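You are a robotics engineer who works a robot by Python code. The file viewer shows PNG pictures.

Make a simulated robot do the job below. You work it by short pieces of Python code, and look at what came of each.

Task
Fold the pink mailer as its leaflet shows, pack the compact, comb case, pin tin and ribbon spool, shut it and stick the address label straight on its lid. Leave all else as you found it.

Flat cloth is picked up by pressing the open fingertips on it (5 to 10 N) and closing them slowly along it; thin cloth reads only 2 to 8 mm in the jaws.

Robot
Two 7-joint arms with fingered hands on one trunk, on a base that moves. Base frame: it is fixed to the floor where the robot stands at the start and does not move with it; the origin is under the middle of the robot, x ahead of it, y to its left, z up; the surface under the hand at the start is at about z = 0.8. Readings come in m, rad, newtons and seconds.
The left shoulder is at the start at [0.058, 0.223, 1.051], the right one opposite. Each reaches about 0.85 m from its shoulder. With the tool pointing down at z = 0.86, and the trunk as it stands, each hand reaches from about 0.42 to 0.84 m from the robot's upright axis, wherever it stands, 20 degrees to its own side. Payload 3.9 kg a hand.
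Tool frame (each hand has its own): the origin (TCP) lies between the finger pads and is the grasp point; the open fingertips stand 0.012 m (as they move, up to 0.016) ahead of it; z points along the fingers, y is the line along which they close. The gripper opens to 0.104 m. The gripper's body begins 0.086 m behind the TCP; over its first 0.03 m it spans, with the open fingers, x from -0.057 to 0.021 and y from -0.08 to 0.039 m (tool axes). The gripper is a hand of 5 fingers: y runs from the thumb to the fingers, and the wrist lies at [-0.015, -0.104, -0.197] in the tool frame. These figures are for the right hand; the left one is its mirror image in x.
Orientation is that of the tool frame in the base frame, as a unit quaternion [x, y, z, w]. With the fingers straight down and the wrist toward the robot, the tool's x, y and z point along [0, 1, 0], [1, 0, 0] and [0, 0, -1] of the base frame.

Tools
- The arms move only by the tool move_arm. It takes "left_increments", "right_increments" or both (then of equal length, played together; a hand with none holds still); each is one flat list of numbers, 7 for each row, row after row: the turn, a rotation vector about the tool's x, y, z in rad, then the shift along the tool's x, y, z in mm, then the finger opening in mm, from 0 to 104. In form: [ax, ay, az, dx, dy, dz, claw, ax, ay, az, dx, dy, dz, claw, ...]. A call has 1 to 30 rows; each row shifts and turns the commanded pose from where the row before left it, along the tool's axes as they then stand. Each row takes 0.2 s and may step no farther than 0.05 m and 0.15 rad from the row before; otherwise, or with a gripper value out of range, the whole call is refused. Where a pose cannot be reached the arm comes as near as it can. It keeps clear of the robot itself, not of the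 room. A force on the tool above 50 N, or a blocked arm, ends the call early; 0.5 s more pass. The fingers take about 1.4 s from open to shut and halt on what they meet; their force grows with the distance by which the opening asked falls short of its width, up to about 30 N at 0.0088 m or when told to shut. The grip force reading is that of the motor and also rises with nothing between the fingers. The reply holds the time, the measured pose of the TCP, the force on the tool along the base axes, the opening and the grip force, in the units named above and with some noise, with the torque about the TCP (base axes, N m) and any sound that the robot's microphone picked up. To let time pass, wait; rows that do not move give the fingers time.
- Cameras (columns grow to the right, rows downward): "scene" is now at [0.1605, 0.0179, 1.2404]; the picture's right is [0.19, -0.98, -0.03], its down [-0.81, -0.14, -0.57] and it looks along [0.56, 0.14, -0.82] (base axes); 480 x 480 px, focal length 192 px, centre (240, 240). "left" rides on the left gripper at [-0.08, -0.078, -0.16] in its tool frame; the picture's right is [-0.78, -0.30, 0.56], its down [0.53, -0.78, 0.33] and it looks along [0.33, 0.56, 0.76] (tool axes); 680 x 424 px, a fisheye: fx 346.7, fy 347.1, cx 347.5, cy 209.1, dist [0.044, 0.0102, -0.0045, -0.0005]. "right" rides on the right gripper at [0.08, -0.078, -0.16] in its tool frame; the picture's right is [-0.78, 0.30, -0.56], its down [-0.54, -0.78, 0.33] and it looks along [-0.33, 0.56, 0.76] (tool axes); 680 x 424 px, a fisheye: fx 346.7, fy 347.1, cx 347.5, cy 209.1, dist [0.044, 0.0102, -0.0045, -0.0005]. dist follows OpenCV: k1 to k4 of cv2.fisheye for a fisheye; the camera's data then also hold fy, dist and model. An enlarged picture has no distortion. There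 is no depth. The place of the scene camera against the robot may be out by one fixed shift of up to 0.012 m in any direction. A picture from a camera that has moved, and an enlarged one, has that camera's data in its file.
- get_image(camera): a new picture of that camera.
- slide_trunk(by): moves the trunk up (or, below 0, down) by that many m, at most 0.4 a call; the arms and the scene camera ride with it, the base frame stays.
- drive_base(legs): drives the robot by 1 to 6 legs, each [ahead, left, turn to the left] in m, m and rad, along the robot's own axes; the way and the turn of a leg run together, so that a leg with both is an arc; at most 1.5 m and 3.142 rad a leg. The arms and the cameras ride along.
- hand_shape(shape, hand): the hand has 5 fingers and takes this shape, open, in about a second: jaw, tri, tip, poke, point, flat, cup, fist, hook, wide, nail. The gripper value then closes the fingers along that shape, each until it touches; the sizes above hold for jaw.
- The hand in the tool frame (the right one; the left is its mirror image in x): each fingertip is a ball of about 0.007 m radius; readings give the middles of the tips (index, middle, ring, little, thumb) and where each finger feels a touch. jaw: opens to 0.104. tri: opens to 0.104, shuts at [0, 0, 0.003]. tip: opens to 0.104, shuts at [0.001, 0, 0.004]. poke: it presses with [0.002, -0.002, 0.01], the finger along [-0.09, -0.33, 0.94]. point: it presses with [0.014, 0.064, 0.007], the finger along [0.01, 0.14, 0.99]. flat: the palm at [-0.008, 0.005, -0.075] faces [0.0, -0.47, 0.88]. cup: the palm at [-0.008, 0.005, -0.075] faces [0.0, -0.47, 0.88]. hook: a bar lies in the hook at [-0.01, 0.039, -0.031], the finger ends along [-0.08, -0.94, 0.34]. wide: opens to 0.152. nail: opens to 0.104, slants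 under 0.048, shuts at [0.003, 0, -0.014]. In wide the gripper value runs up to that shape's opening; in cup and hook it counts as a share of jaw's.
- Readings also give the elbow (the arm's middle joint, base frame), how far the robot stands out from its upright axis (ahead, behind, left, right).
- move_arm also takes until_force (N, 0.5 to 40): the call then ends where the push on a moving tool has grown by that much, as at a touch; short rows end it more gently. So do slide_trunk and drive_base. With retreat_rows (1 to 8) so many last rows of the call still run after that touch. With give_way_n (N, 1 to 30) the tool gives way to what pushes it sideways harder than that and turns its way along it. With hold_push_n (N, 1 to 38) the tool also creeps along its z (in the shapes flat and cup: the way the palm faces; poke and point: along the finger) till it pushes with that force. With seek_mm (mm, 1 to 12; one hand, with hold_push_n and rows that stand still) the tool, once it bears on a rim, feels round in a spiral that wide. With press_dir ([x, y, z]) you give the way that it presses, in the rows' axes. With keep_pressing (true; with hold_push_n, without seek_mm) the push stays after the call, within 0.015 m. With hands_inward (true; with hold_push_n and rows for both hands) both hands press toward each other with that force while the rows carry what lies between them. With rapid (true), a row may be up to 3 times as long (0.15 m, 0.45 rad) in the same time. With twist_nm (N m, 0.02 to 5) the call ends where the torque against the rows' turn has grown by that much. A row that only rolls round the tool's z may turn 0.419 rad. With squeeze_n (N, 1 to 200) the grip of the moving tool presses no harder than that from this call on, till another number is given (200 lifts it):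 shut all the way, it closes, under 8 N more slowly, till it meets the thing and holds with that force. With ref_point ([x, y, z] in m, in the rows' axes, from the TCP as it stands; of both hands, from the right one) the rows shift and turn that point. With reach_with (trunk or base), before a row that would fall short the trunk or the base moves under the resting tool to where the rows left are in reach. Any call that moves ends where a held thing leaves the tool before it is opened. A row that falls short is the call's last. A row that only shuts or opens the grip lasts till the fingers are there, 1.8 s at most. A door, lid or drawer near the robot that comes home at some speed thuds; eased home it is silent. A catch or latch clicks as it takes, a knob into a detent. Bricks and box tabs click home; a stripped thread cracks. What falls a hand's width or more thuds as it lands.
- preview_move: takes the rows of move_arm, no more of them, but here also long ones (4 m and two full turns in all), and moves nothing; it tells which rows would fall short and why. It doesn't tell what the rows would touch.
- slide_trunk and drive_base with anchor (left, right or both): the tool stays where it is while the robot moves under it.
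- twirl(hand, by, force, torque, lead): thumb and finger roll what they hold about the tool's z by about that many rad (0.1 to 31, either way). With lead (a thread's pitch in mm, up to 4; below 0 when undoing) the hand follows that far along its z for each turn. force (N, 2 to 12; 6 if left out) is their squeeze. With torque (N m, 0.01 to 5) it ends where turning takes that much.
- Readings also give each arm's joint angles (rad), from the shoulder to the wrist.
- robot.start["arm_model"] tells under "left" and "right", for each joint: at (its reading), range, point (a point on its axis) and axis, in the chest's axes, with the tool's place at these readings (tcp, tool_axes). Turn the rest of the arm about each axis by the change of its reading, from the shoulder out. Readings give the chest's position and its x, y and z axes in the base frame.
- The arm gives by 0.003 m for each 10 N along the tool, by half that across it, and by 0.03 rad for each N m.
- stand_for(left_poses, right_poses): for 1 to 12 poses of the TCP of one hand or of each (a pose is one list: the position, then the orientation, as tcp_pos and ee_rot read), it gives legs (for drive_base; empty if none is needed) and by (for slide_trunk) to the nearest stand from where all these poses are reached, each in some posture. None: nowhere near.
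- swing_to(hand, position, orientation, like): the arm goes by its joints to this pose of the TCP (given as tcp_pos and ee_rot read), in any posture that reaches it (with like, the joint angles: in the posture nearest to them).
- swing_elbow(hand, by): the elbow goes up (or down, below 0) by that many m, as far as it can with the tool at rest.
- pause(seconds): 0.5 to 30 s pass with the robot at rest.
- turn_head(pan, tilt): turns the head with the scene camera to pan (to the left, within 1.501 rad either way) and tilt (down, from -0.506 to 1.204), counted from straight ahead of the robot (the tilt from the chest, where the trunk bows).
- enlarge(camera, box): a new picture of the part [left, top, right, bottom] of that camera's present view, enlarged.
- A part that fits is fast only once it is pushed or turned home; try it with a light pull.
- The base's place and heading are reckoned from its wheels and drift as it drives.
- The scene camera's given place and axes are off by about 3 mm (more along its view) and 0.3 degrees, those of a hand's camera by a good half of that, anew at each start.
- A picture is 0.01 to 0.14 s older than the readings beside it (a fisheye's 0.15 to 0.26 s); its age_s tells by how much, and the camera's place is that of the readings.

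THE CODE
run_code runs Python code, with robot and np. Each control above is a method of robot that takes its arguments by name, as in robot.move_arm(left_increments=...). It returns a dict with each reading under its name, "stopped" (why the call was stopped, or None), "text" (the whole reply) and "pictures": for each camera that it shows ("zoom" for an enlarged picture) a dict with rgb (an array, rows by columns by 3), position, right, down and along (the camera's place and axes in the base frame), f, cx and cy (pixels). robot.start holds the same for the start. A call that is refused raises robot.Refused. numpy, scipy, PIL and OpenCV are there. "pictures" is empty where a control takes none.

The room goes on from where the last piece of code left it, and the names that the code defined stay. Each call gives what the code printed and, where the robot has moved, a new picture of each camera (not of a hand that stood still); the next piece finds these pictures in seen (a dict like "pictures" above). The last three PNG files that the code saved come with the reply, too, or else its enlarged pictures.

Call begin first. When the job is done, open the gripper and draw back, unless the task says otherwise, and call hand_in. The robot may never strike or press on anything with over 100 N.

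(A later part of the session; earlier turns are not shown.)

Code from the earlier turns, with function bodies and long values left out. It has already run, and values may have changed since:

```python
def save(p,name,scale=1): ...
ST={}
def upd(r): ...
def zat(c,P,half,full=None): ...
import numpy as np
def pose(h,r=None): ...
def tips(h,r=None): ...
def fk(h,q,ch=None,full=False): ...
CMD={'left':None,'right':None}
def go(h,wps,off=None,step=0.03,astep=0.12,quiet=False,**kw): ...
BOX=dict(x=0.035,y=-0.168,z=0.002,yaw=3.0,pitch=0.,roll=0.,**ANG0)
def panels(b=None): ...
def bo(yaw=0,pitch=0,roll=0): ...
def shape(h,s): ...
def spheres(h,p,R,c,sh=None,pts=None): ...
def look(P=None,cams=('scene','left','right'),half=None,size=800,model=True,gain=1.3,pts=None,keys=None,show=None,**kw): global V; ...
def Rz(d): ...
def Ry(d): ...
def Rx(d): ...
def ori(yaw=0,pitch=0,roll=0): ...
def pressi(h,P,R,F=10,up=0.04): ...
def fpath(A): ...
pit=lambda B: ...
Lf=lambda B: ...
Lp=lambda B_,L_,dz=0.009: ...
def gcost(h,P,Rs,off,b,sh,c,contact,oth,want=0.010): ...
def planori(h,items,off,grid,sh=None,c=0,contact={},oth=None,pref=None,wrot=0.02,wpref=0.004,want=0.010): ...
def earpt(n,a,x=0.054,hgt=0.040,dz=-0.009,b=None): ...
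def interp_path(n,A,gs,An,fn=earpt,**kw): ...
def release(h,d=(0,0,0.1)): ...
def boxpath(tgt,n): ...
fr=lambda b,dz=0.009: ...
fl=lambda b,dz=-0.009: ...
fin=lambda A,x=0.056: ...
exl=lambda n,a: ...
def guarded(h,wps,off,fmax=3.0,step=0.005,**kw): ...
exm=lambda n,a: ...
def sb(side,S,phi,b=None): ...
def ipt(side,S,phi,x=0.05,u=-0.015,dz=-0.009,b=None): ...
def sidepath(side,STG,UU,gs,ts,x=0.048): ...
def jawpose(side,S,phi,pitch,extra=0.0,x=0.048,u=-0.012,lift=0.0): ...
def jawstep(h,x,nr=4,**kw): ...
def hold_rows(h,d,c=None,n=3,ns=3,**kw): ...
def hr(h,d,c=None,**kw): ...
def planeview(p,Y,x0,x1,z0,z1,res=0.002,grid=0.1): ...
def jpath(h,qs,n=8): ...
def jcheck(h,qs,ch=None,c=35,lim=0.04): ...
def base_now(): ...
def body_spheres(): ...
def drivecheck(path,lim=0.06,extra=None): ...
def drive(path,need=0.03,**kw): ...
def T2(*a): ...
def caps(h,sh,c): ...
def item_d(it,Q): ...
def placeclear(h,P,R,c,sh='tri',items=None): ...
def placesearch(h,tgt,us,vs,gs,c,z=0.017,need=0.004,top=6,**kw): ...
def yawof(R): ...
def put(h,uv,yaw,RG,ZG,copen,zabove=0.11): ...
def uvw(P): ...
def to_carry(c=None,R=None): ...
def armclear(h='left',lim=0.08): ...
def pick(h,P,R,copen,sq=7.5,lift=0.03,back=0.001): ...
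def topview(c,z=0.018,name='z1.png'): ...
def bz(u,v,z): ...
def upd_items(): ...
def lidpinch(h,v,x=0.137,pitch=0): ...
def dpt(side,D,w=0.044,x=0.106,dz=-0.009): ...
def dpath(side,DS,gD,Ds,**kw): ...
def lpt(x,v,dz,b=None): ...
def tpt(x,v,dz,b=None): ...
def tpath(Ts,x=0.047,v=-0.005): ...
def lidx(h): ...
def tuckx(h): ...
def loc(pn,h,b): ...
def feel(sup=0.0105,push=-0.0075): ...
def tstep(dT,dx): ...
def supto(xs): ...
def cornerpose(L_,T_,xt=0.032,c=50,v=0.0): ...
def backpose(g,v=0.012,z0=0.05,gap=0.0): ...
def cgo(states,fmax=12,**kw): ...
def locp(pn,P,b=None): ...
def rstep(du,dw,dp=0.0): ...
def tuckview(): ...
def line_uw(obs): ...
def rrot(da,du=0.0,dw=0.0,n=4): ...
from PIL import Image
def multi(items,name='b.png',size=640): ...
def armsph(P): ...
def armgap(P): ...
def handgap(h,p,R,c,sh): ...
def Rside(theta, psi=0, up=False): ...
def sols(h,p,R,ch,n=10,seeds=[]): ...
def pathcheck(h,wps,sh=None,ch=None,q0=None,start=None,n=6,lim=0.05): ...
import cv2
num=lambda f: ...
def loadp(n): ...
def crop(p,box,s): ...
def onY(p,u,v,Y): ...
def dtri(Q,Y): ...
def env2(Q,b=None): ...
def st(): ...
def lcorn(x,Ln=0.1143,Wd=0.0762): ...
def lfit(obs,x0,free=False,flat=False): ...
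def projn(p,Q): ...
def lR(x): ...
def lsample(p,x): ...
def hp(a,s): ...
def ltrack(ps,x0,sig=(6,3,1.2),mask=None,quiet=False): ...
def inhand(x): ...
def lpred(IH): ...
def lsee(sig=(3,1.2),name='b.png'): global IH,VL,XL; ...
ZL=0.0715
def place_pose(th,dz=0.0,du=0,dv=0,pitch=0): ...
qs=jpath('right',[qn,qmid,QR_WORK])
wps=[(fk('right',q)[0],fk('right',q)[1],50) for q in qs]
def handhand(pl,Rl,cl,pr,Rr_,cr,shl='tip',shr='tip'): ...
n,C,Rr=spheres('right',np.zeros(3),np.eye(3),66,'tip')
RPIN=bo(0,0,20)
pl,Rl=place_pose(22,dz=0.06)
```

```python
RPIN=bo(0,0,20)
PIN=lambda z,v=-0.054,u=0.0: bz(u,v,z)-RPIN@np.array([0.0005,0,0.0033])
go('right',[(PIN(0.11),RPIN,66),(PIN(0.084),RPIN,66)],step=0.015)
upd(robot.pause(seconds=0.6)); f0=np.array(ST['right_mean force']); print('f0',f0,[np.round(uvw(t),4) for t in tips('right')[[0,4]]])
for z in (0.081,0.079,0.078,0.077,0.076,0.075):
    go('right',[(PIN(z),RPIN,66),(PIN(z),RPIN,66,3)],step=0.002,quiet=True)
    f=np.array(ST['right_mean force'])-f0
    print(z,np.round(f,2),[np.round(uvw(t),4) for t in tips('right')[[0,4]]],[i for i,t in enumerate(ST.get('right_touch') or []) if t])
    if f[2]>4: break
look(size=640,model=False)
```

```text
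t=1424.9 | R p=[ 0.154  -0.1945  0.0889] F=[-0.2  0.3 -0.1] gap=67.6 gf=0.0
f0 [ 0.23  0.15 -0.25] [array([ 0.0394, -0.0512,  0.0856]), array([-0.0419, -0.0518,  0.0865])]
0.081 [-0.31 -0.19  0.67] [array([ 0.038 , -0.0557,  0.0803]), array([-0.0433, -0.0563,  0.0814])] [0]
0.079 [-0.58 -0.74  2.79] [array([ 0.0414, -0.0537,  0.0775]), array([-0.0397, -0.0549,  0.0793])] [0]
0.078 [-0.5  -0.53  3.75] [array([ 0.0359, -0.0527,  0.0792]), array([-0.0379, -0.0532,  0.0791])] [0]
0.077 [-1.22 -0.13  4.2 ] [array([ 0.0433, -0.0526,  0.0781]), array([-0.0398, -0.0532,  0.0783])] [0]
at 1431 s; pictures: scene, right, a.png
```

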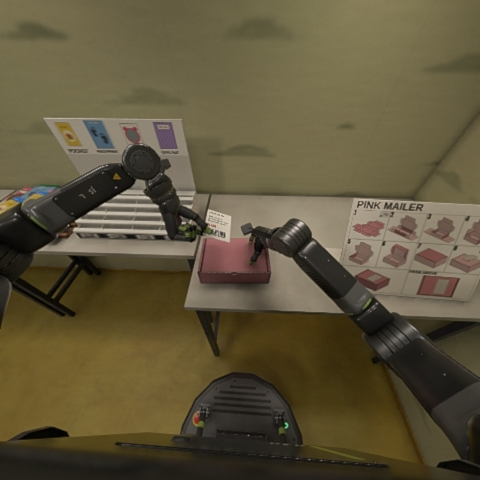

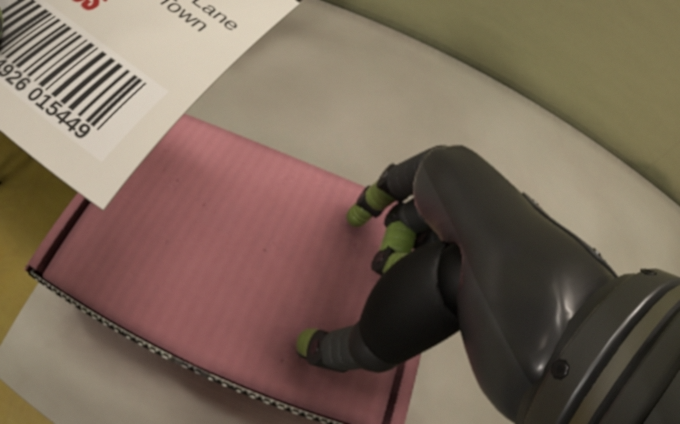

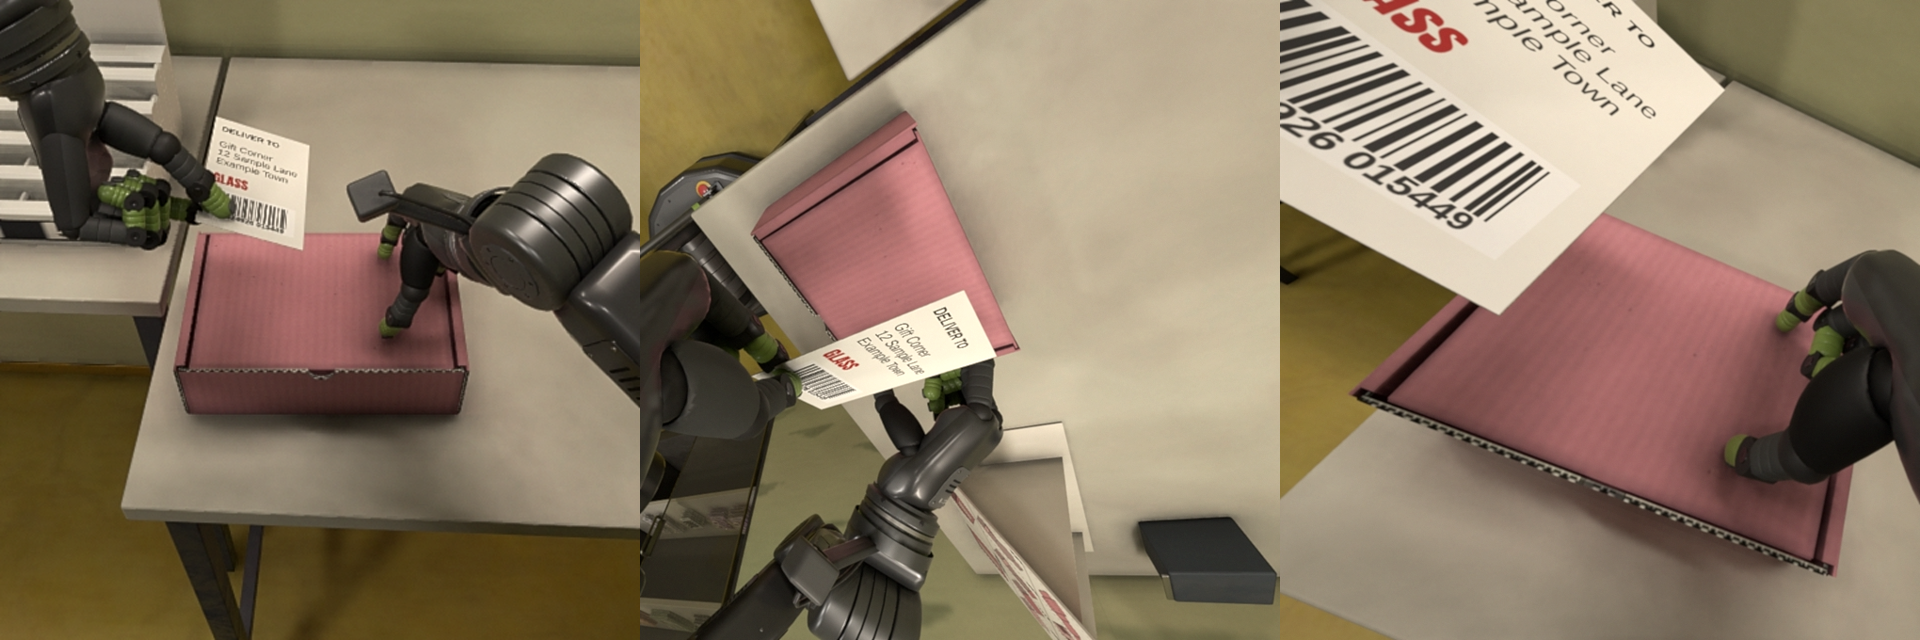

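```python
A=bz(-0.073,0.105,0.07);B=bz(-0.073,-0.105,0.07)
Z0=[zat('scene',A,18),zat('right',A,35),zat('left',A,35)]
go('right',[(PIN(0.10,-0.07),RPIN,66),(PIN(0.10,-0.07),RPIN,66,2)],step=0.008)
Z1=[zat('scene',A,18),zat('right',A,35),zat('left',A,35)]
def row(ps,s=480): return np.hstack([np.array(Image.fromarray(p['rgb']).resize((s,s),Image.LANCZOS)) for p in ps])
save(np.vstack([row(Z0),row(Z1)]),'b.png',1)
```

```text
t=1431.9 | R p=[ 0.158  -0.2147  0.1027] F=[ 0.1 -0.2  0.2] gap=69.1 gf=0.0
at 1432 s; pictures: scene, right, b.png
```

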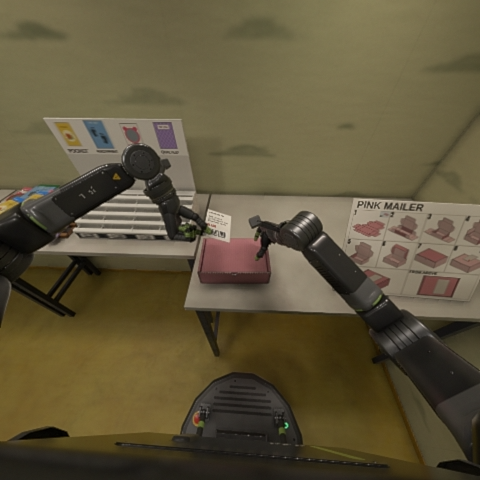

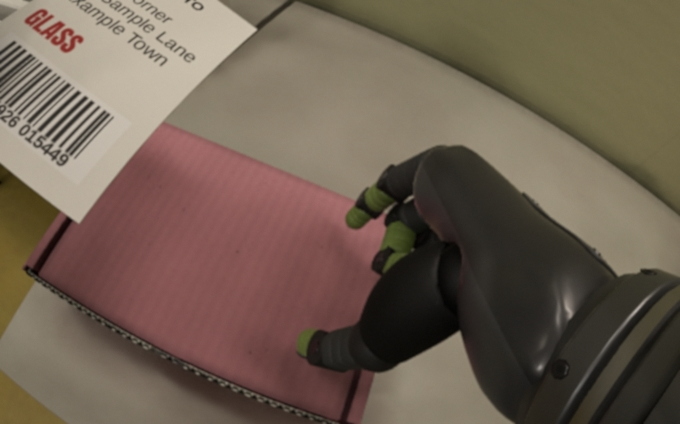

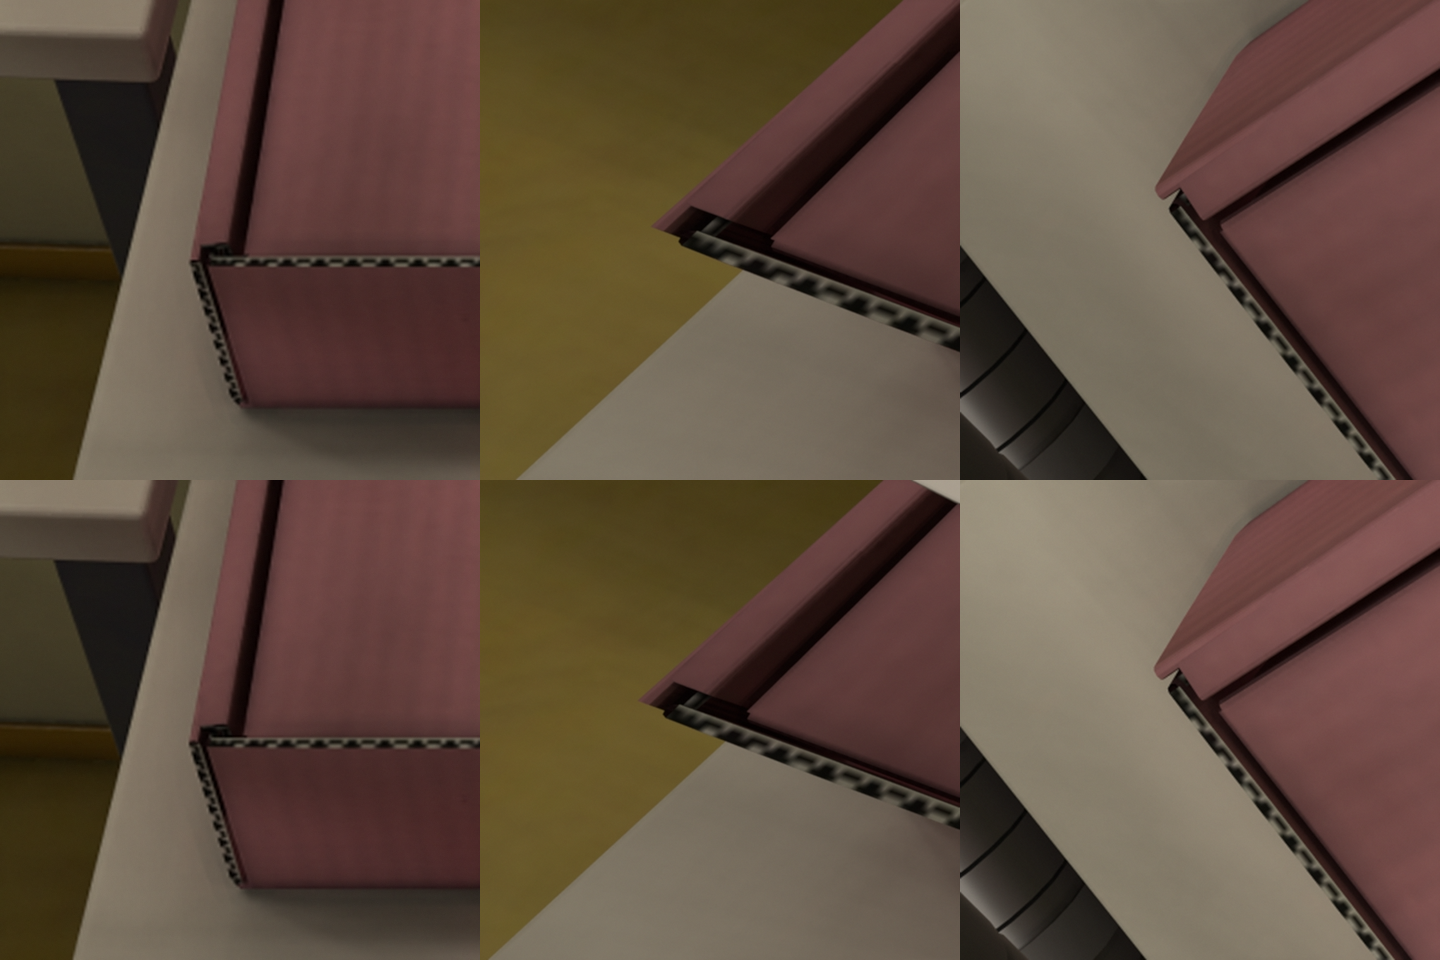

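```python
pn=panels()
for k,v in pn.items():
    try:
        O,Rm,poly=v[0],v[1],v[2]
        print(k,np.round(np.array(poly),4).tolist()) if k in('lid','L','T','tuck','DL','dustL','F','B','front','back') or len(pn)<0 else None
    except Exception as e: print(k,e)
print(list(pn.keys()), [np.shape(x) for x in pn['floor']])
print(T2((Z1[1],(748-480,715-480),480/680),(Z1[2],(1220-960,707-480),480/680)))
r1=T2((Z1[1],(748-480,715-480),480/680),(Z1[2],(1220-960,707-480),480/680))[0]
r0=T2((Z0[1],(773-480,241),480/680),(Z0[2],(1222-960,226),480/680))[0]
w1=T2((Z1[1],(664-480,714-480),480/680),(Z1[2],(1169-960,688-480),480/680))[0]
s1=T2((Z1[1],(639-480,700-480),480/680),(Z1[2],(1154-960,668-480),480/680))[0]
print('lid pressed',uvw(r0),'lid free',uvw(r1),'front wall top',uvw(w1),'side wall top',uvw(s1))
```

```text
floor tuple index out of range
F tuple index out of range
B tuple index out of range
EFL tuple index out of range
EFR tuple index out of range
EBL tuple index out of range
EBR tuple index out of range
L tuple index out of range
T tuple index out of range
DL tuple index out of range
DR tuple index out of range
SL tuple index out of range
TL tuple index out of range
IL tuple index out of range
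SR tuple index out of range
TR tuple index out of range
IR tuple index out of range
['floor', 'F', 'B', 'EFL', 'EFR', 'EBL', 'EBR', 'L', 'T', 'DL', 'DR', 'SL', 'TL', 'IL', 'SR', 'TR', 'IR'] [(4, 4), (4, 2)]
(array([ 0.073 , -0.0401,  0.0656]), [0.0023, 0.0023])
lid pressed [-0.0725  0.1052  0.0632] lid free [-0.0726  0.1062  0.0656] front wall top [-0.0767  0.1144  0.0685] side wall top [-0.0761  0.1187  0.0691]
at 1432 s; pictures: none, as the robot has not moved
```

```python
for k in ['F','B','L','T','DL']:
    M,poly=pn[k]; P=np.array([uvw((M@np.array([a,b,0,1]))[:3]) for a,b in poly]); print(k,np.round(P,4).tolist())
```

```text
F [[-0.075, 0.1138, 0.0015], [-0.0746, 0.1138, 0.069], [-0.0746, 0.01, 0.069], [-0.0747, 0.0, 0.059], [-0.0746, -0.01, 0.069], [-0.0746, -0.1138, 0.069], [-0.075, -0.1138, 0.0015]]
B [[0.075, -0.1138, 0.0015], [0.0756, -0.1138, 0.0701], [0.0756, 0.1138, 0.0701], [0.075, 0.1138, 0.0015]]
L [[0.0756, -0.105, 0.0701], [-0.07, -0.105, 0.0714], [-0.07, 0.105, 0.0714], [0.0756, 0.105, 0.0701]]
T [[-0.07, -0.101, 0.0714], [-0.0704, -0.101, 0.0278], [-0.0705, -0.096, 0.0148], [-0.0705, -0.083, 0.0098], [-0.0705, 0.083, 0.0098], [-0.0705, 0.096, 0.0148], [-0.0704, 0.101, 0.0278], [-0.07, 0.101, 0.0714]]
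DL [[0.0736, 0.105, 0.0701], [0.0705, 0.1046, 0.0581], [0.0584, 0.1041, 0.0423], [0.0372, 0.1036, 0.0255], [0.0101, 0.1031, 0.0107], [-0.0429, 0.1031, 0.0112], [-0.0624, 0.105, 0.0713]]
at 1432 s; pictures: none, as the robot has not moved
```

```python
ZL=0.0708
go('right',[(PIN(0.115,-0.105),RPIN,66)],step=0.015)
pl,Rl=place_pose(22,dz=0.008,pitch=-1.8)
go('left',[(pl+np.array([0,0,0.04]),Rl,0)],step=0.010,astep=0.03)
go('left',[(pl,Rl,0),(pl,Rl,0,4)],step=0.005,astep=0.03)
lsee(name='c.png')
def lrep(x,tag=''):
    C=lcorn(x); RL=Rz(-BOX['yaw'])@lR(x); U={k:uvw(v) for k,v in C.items()}
    e=U['TR']-U['BR']
    print(tag,'centre',np.round(uvw(x[:3])*1000,1),'right edge yaw %.2f'%np.degrees(np.arctan2(e[1],e[0])),'tilt %.1f'%np.degrees(np.arcsin(RL[2,1])),{k:np.round(v*1000,1).tolist() for k,v in U.items()})
look(keys=['x','y','yaw'],size=640)
lrep(XL,'left')
VR=zat('right',XL[:3],110); VS=zat('scene',XL[:3],30)
xr=ltrack(VR,XL,sig=(6,3,1.5)); lrep(xr,'right')
xa=ltrack([VL,VR],XL,sig=(4,2)); lrep(xa,'both')
```

```text
t=1432.9 | R p=[ 0.156  -0.2483  0.1175] F=[ 0.2 -0.1 -0.3] gap=69.1 gf=0.2
t=1435.5 | L p=[ 0.1032 -0.1455  0.14  ] F=[ 0.3  0.  -0.5] gap=0.1 gf=7.0 touch:I[ 0.105 -0.148  0.138],T[ 0.106 -0.148  0.138]
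t=1438.2 | L p=[ 0.1018 -0.1417  0.0974] F=[-0.2  0.2 -0.1] gap=0.1 gf=7.1 touch:I[ 0.104 -0.144  0.096],T[ 0.104 -0.144  0.096]
track [ 0.1508 -0.1617  0.0902  4.0733  0.837  22.3691] ncc 0.988
pinch on label (a,b,n) mm [-46.2  21.   -1. ] tips [-46.9  20.6  -4.7] [-45.5  21.4   2.7] gap 0.0001 gf 7.1 t 1438.2
turn in hand since last [-0.06  1.14  0.18]
x=0.1513 y=-0.1423 yaw=3.4 | n [156, 101, 98] med 0.93
left centre [ -1.7 -19.3  90.2] right edge yaw 0.67 tilt 22.4 {'TL': [54.9, 16.6, 105.5], 'TR': [56.1, -53.8, 76.5], 'BL': [-59.4, 15.3, 104.0], 'BR': [-58.2, -55.2, 75.0]}
track [ 0.1476 -0.1643  0.0898  3.8122  0.8425 22.5971] ncc 0.981
right centre [ -5.  -21.7  89.8] right edge yaw 0.43 tilt 22.6 {'TL': [51.7, 13.9, 105.1], 'TR': [52.6, -56.5, 75.8], 'BL': [-62.6, 13.0, 103.8], 'BR': [-61.7, -57.3, 74.5]}
track [ 0.1491 -0.1637  0.0878  3.7707  1.0876 21.8656] ncc 0.867
both centre [ -3.4 -21.2  87.8] right edge yaw 0.49 tilt 21.9 {'TL': [53.3, 14.6, 102.4], 'TR': [54.1, -56.1, 74.0], 'BL': [-61.0, 13.6, 101.6], 'BR': [-60.2, -57.1, 73.2]}
at 1438 s; pictures: scene, right, left, c.png, a.png
```

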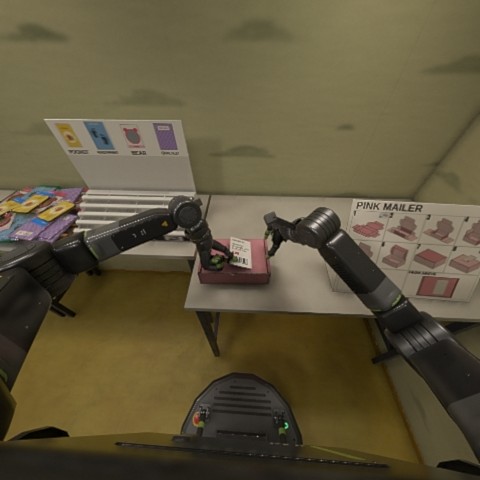

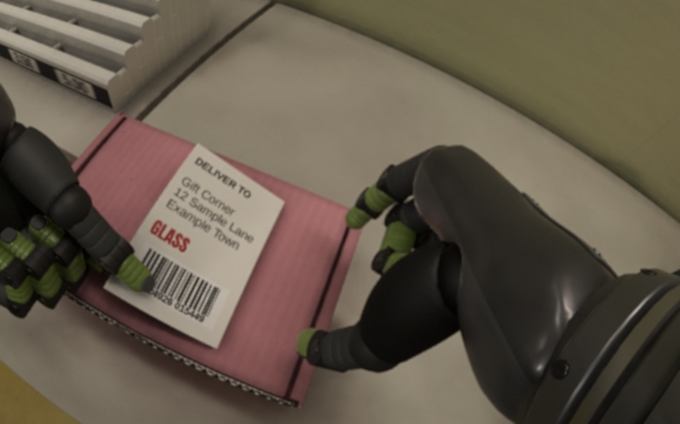

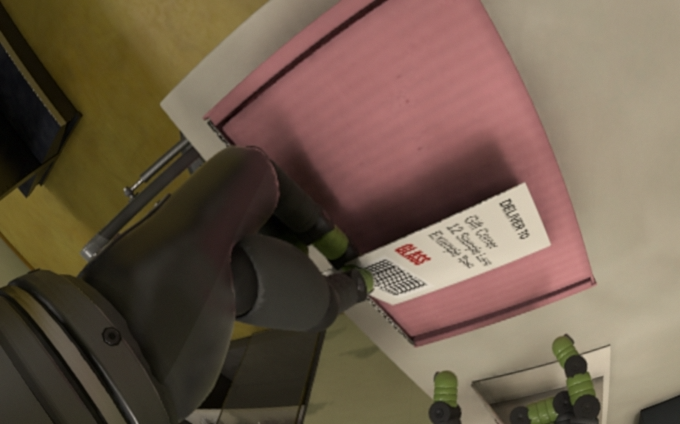

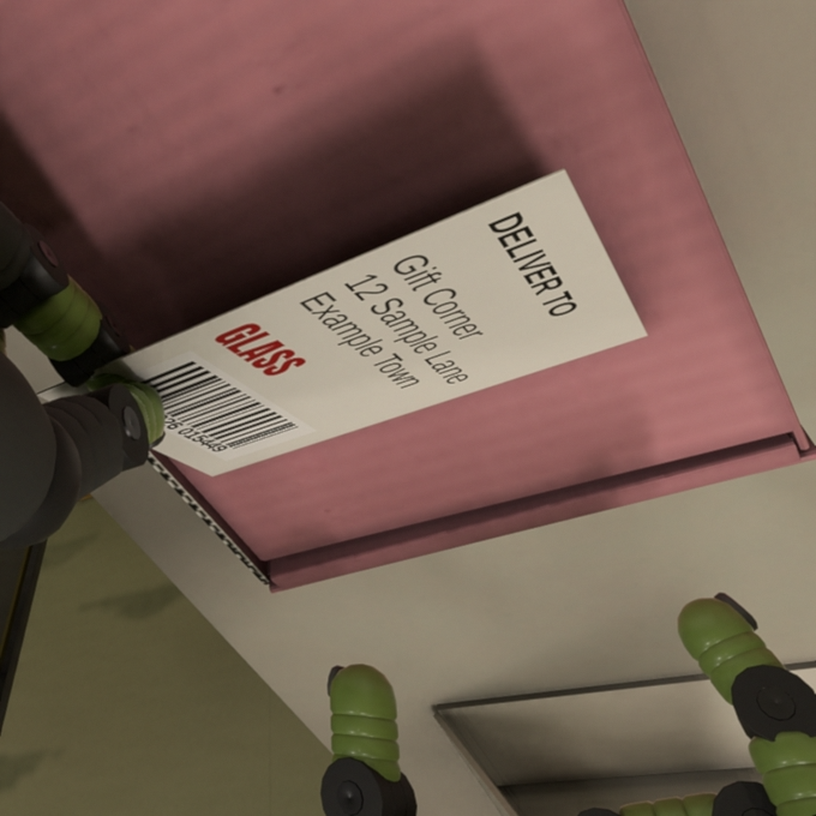

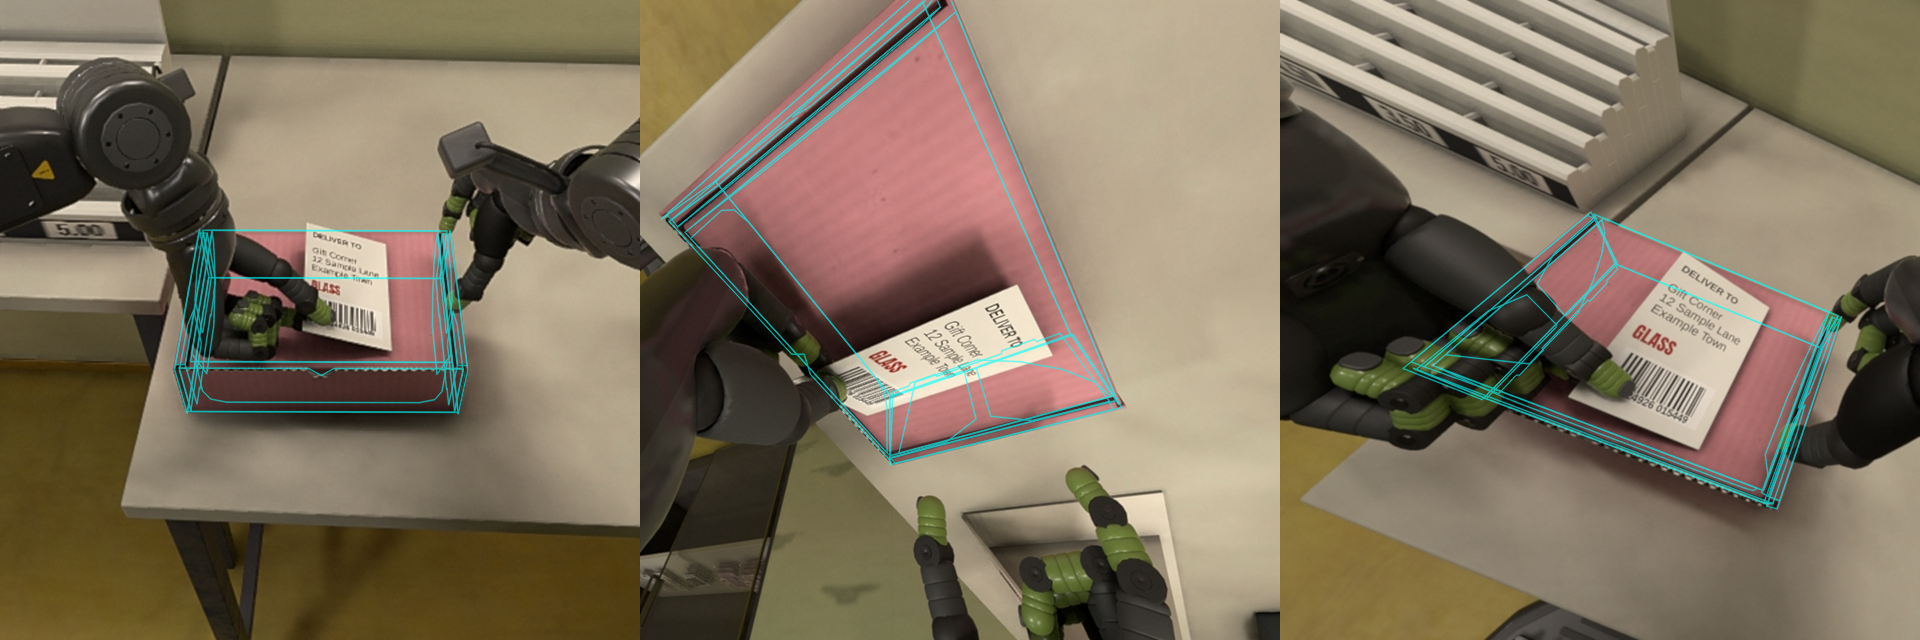

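```python
def adj(du=0,dv=0,dz=0,dyaw=0,dpitch=0,droll=0,c=0,piv=None,n=3,step=0.003):
    global PLc,RLc
    RB=Rz(BOX['yaw']); D=RB@Rz(dyaw)@Ry(dpitch)@Rx(droll)@RB.T
    piv=bz(0,-0.058,0.073) if piv is None else piv
    PLc=piv+D@(PLc-piv)+RB@np.array([du,dv,dz]); RLc=D@RLc
    return go('left',[(PLc,RLc,c),(PLc,RLc,c,n)],step=step,astep=0.02)
PLc,RLc=pl.copy(),Rl.copy()
adj(0.003,-0.002,0.001,-0.5,-1.2)
def tview(cs=('scene','right','left'),z=0.0725,name='b.png',res=0.0004):
    us=np.arange(0.095,-0.095,-res); vs=np.arange(0.13,-0.13,-res)
    U,V=np.meshgrid(us,vs,indexing='ij'); RB=Rz(BOX['yaw'])
    Q=np.column_stack([U.ravel(),V.ravel(),np.full(U.size,z)])@RB.T+np.array([BOX['x'],BOX['y'],0])
    out=[]
    for c in cs:
        p=zat(c,bz(0,-0.01,z),{'scene':48,'right':205,'left':210}[c])
        uv=projn(p,Q).astype(np.float32)-0.5
        im=cv2.remap(p['rgb'],uv[:,0].reshape(U.shape),uv[:,1].reshape(U.shape),cv2.INTER_CUBIC)
        im=np.clip(im.astype(float)*1.25,0,255).astype(np.uint8)
        f=lambda u,v:(int(round((0.13-v)/res)),int(round((0.095-u)/res)))
        cv2.rectangle(im,f(0.0572,0.018),f(-0.0572,-0.0582),(0,255,255),1)
        for u,v in [(0.0765,0.118),(0.0765,-0.118),(-0.0765,0.118),(-0.0765,-0.118)]: cv2.drawMarker(im,f(u,v),(0,255,0),cv2.MARKER_CROSS,14,1)
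        out.append(im)
    Image.fromarray(np.hstack(out)).save(name)
lsee(name='c.png'); lrep(XL,'left')
VR=zat('right',XL[:3],110); xr=ltrack(VR,XL,sig=(6,3,1.5)); lrep(xr,'right')
tview()
```

```text
t=1439.5 | L p=[ 0.1078 -0.1459  0.1002] F=[-0.1  0.2 -0. ] gap=0.1 gf=7.1 touch:I[ 0.109 -0.149  0.099],T[ 0.109 -0.148  0.1  ]
track [ 0.1564 -0.1663  0.0943  3.9975 -0.64   22.0406] ncc 0.989
pinch on label (a,b,n) mm [-45.9  20.8  -1. ] tips [-46.5  20.4  -4.6] [-45.2  21.2   2.7] gap 0.0001 gf 7.1 t 1439.5
turn in hand since last [ 0.06 -0.    0.08]
left centre [  3.6 -24.2  94.3] right edge yaw 0.06 tilt 21.9 {'TL': [60.2, 11.2, 110.7], 'TR': [61.3, -59.5, 82.2], 'BL': [-54.0, 11.1, 106.5], 'BR': [-52.9, -59.6, 78.0]}
track [ 0.1518 -0.169   0.0929  3.7459 -0.5665 22.352 ] ncc 0.981
right centre [ -1.1 -26.6  92.9] right edge yaw -0.16 tilt 22.3 {'TL': [55.6, 8.5, 109.3], 'TR': [56.4, -62.1, 80.4], 'BL': [-58.6, 8.8, 105.4], 'BR': [-57.8, -61.7, 76.6]}
at 1440 s; pictures: scene, left, c.png, b.png
```

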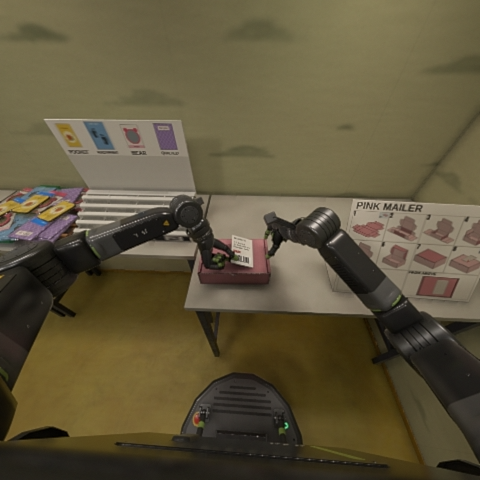

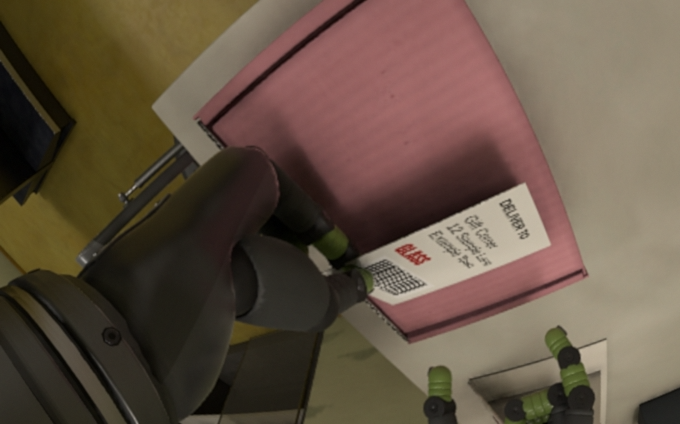

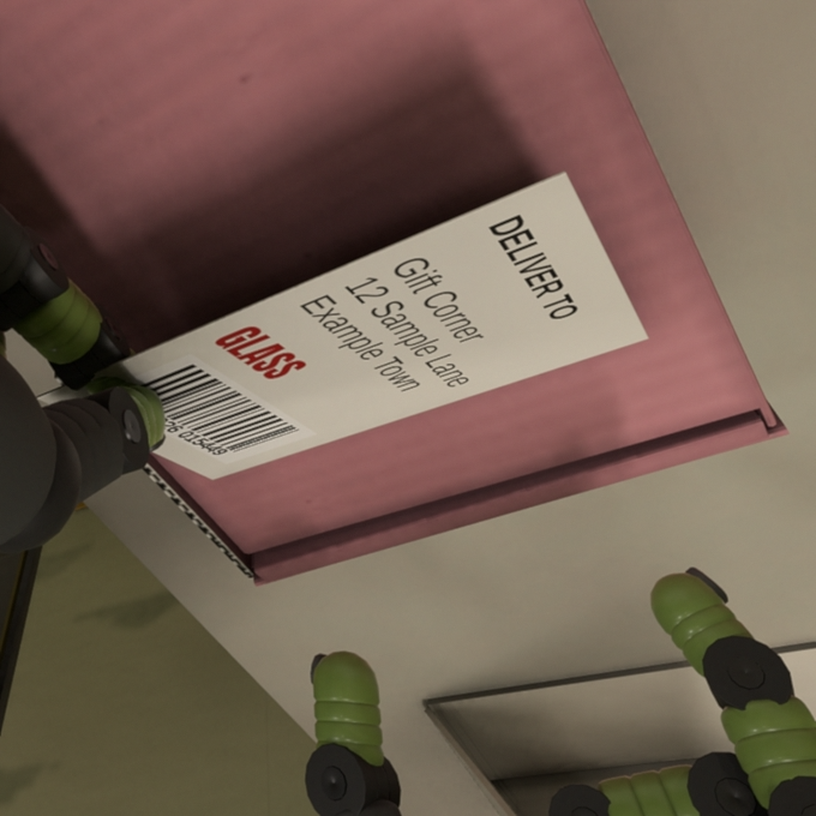

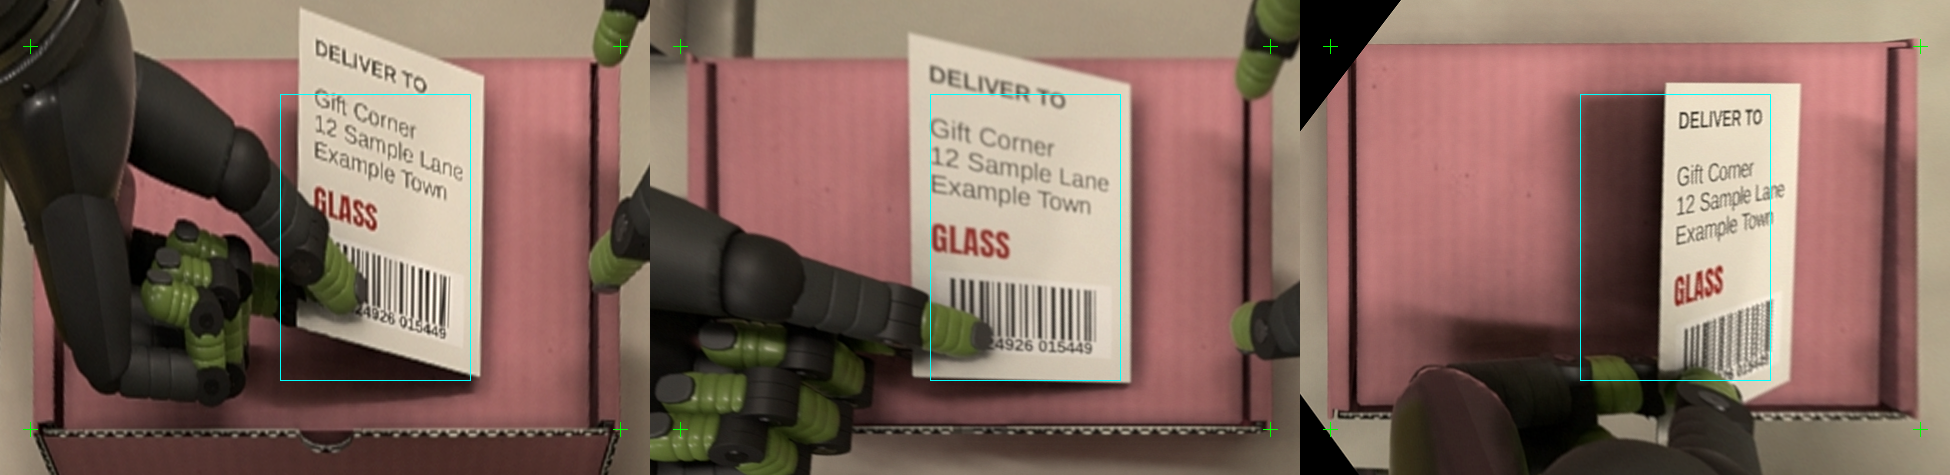

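```python
for d in [(-0.0005,0.001,-0.004),(0,0,-0.002),(0,0,-0.002)]:
    adj(*d,step=0.002)
    lsee(name='c.png'); lrep(XL,'left')
    VR=zat('right',XL[:3],110); xr=ltrack(VR,XL-np.array([0.004,0.003,0.001,0,0,0]),sig=(4,1.5),quiet=True); lrep(xr,'right')
tview()
```

```text
t=1440.8 | L p=[ 0.1048 -0.1466  0.0964] F=[ 0.2 -0.  -0.2] gap=0.1 gf=7.2 touch:I[ 0.107 -0.149  0.095],T[ 0.107 -0.149  0.095]
track [ 0.1519 -0.1674  0.0907  3.689  -1.5072 22.0178] ncc 0.989
pinch on label (a,b,n) mm [-44.4  20.8  -0.6] tips [-45.2  20.3  -4.3] [-43.7  21.2   3.1] gap 0.0001 gf 7.2 t 1440.8
turn in hand since last [-0.08 -0.86 -0.31]
left centre [ -0.9 -25.   90.7] right edge yaw -0.55 tilt 21.9 {'TL': [55.8, 9.8, 107.7], 'TR': [56.5, -60.9, 79.3], 'BL': [-58.4, 10.9, 102.2], 'BR': [-57.7, -59.8, 73.8]}
right centre [ -4.  -26.5  89.5] right edge yaw -0.65 tilt 22.1 {'TL': [52.8, 8.2, 106.5], 'TR': [53.3, -62.4, 77.8], 'BL': [-61.4, 9.5, 101.2], 'BR': [-60.9, -61.1, 72.4]}
t=1441.9 | L p=[ 0.1056 -0.1454  0.0942] F=[ 0.1  0.1 -0.1] gap=0.1 gf=7.2 touch:I[ 0.107 -0.148  0.093],T[ 0.107 -0.148  0.093]
track [ 0.1532 -0.1638  0.0887  3.7224 -1.4786 22.0273] ncc 0.989
pinch on label (a,b,n) mm [-45.2  18.5   0.1] tips [-45.9  18.1  -3.6] [-44.4  18.9   3.8] gap 0.0001 gf 7.2 t 1441.9
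turn in hand since last [0.01 0.03 0.03]
left centre [  0.6 -21.5  88.7] right edge yaw -0.51 tilt 21.9 {'TL': [57.3, 13.4, 105.7], 'TR': [58.1, -57.3, 77.3], 'BL': [-56.8, 14.4, 100.2], 'BR': [-56.1, -56.3, 71.8]}
right centre [ -3.1 -25.3  86.8] right edge yaw -0.64 tilt 22.1 {'TL': [53.7, 9.3, 103.8], 'TR': [54.2, -61.3, 75.2], 'BL': [-60.5, 10.6, 98.5], 'BR': [-60.0, -60.0, 69.8]}
t=1443.0 | L p=[ 0.104  -0.1439  0.0913] F=[0.  0.1 0.1] gap=0.1 gf=6.8 touch:I[ 0.106 -0.146  0.09 ],T[ 0.106 -0.147  0.091]
track [ 0.1534 -0.1624  0.0872  2.9998 -1.2357 22.3038] ncc 0.686
pinch on label (a,b,n) mm [-47.1  17.7  -1.4] tips [-47.9  17.2  -5.1] [-46.4  18.1   2.3] gap 0.0001 gf 6.8 t 1443.0
turn in hand since last [ 0.39  0.22 -0.73]
left centre [  0.9 -20.1  87.2] right edge yaw -1.10 tilt 22.2 {'TL': [58.1, 14.0, 103.8], 'TR': [57.8, -56.5, 75.0], 'BL': [-56.1, 16.2, 99.3], 'BR': [-56.3, -54.3, 70.5]}
right centre [ -3.1 -24.1  85.1] right edge yaw -0.45 tilt 20.6 {'TL': [53.7, 11.1, 100.9], 'TR': [54.3, -60.2, 74.0], 'BL': [-60.5, 12.0, 96.1], 'BR': [-59.9, -59.3, 69.2]}
at 1443 s; pictures: scene, left, c.png, b.png
```

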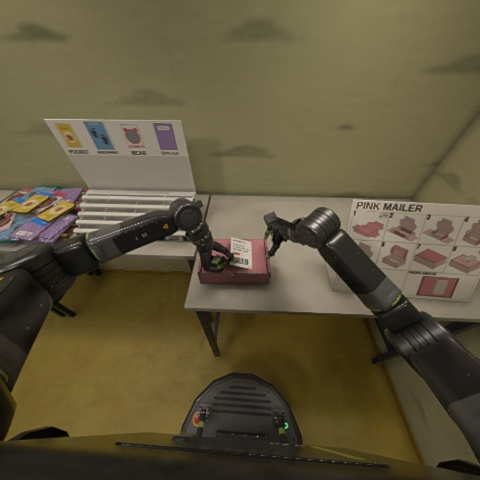

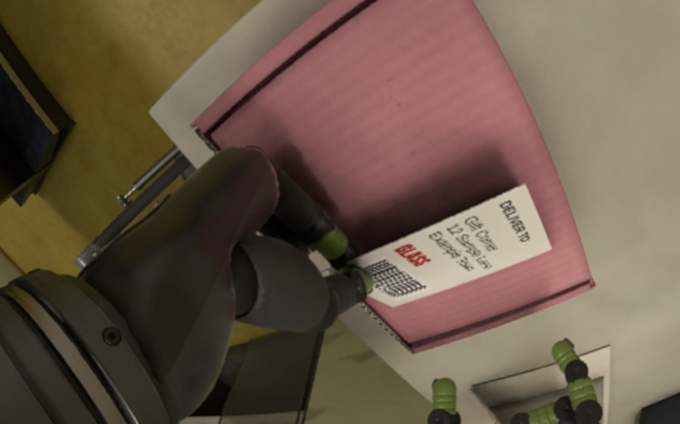

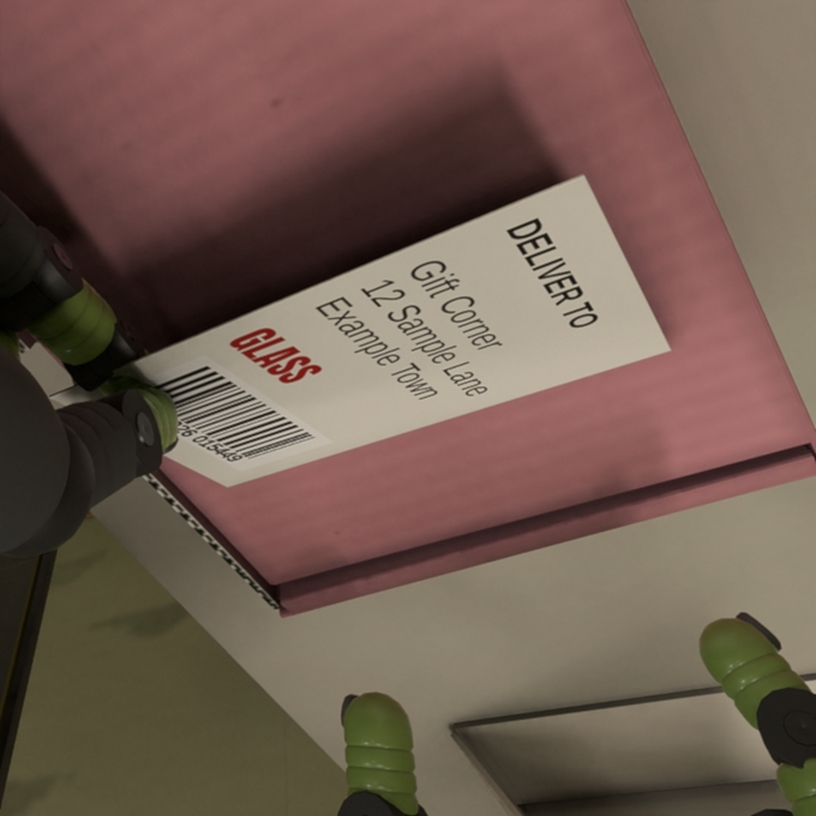

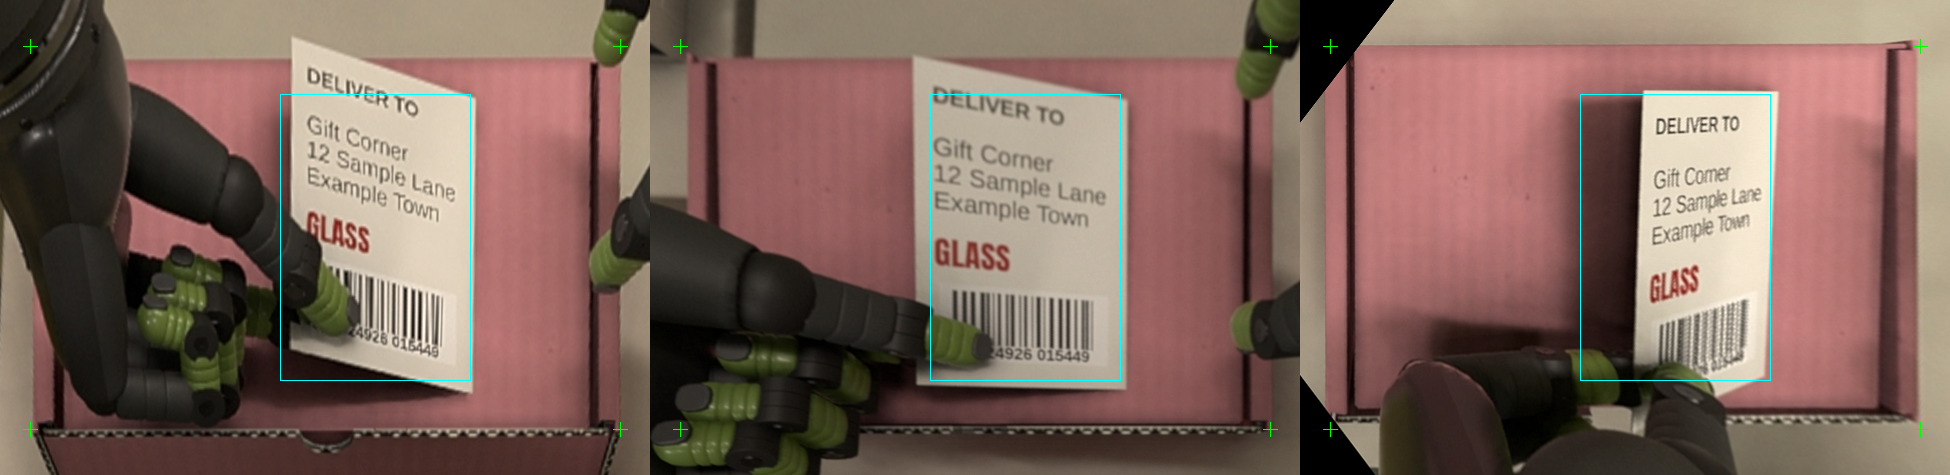

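```python
RPIN=bo(0,3.2,20)
PIN=lambda z,v=-0.055,u=-0.002: bz(u,v,z)-RPIN@np.array([0.0005,0,0.0033])
print(handhand(*pose('left'),0,PIN(0.082),RPIN,66))
go('right',[(PIN(0.098,-0.06),RPIN,66),(PIN(0.088),RPIN,66),(PIN(0.088),RPIN,66,4)],step=0.008)
f0=np.array(ST['right_mean force']); print('f0',f0,[np.round(uvw(t),4) for t in tips('right')[[0,4]]])
def rtrack(tag='right'):
    global xr,VR
    VR=zat('right',xr[:3],120); xr=ltrack(VR,xr,sig=(6,3,1.5),quiet=False); lrep(xr,tag)
for z in (0.085,0.083,0.0815,0.080,0.079):
    zpin=z
    go('right',[(PIN(z),RPIN,66),(PIN(z),RPIN,66,3)],step=0.002,quiet=True)
    f=np.array(ST['right_mean force'])-f0
    tc=[i for i,t in enumerate(ST.get('right_touch') or []) if t] if 'right_touch' in ST['text'] else []
    print(z,np.round(f,2),[np.round(uvw(t),4) for t in tips('right')[[0,4]]],tc)
    if f[2]>1.5: break
rtrack(); save(VR['rgb'],'c.png',1.3)
tview()
```

```text
(37, 'T', 'T')
t=1445.5 | R p=[ 0.1527 -0.1971  0.0893] F=[ 0.1 -0.1  0.2] gap=69.1 gf=0.0
f0 [ 0.09 -0.05  0.24] [array([ 0.0377, -0.0539,  0.0875]), array([-0.0427, -0.0531,  0.0835])]
0.085 [-0.08 -0.12 -0.56] [array([ 0.0368, -0.0582,  0.0879]), array([-0.0436, -0.0567,  0.0841])] []
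0.083 [ 0.11  0.43 -0.33] [array([ 0.0377, -0.0538,  0.0864]), array([-0.0427, -0.0522,  0.0819])] []
0.0815 [-0.03 -0.19  0.8 ] [array([ 0.0396, -0.0571,  0.0808]), array([-0.0409, -0.058 ,  0.0783])] [4]
0.08 [ 0.47 -0.94  1.41] [array([ 0.0371, -0.0547,  0.0814]), array([-0.0423, -0.0543,  0.0786])] [4]
0.079 [ 0.44 -0.2   2.12] [array([ 0.0364, -0.058 ,  0.0789]), array([-0.0447, -0.0563,  0.0775])] [4]
track [ 0.1497 -0.1648  0.0831  3.6703 -0.4264 21.7976] ncc 0.925
right centre [ -2.9 -22.3  83.1] right edge yaw -0.16 tilt 21.7 {'TL': [53.9, 12.9, 98.9], 'TR': [54.5, -57.9, 70.7], 'BL': [-60.4, 13.2, 95.4], 'BR': [-59.7, -57.6, 67.2]}
at 1451 s; pictures: scene, right, c.png, b.png
```

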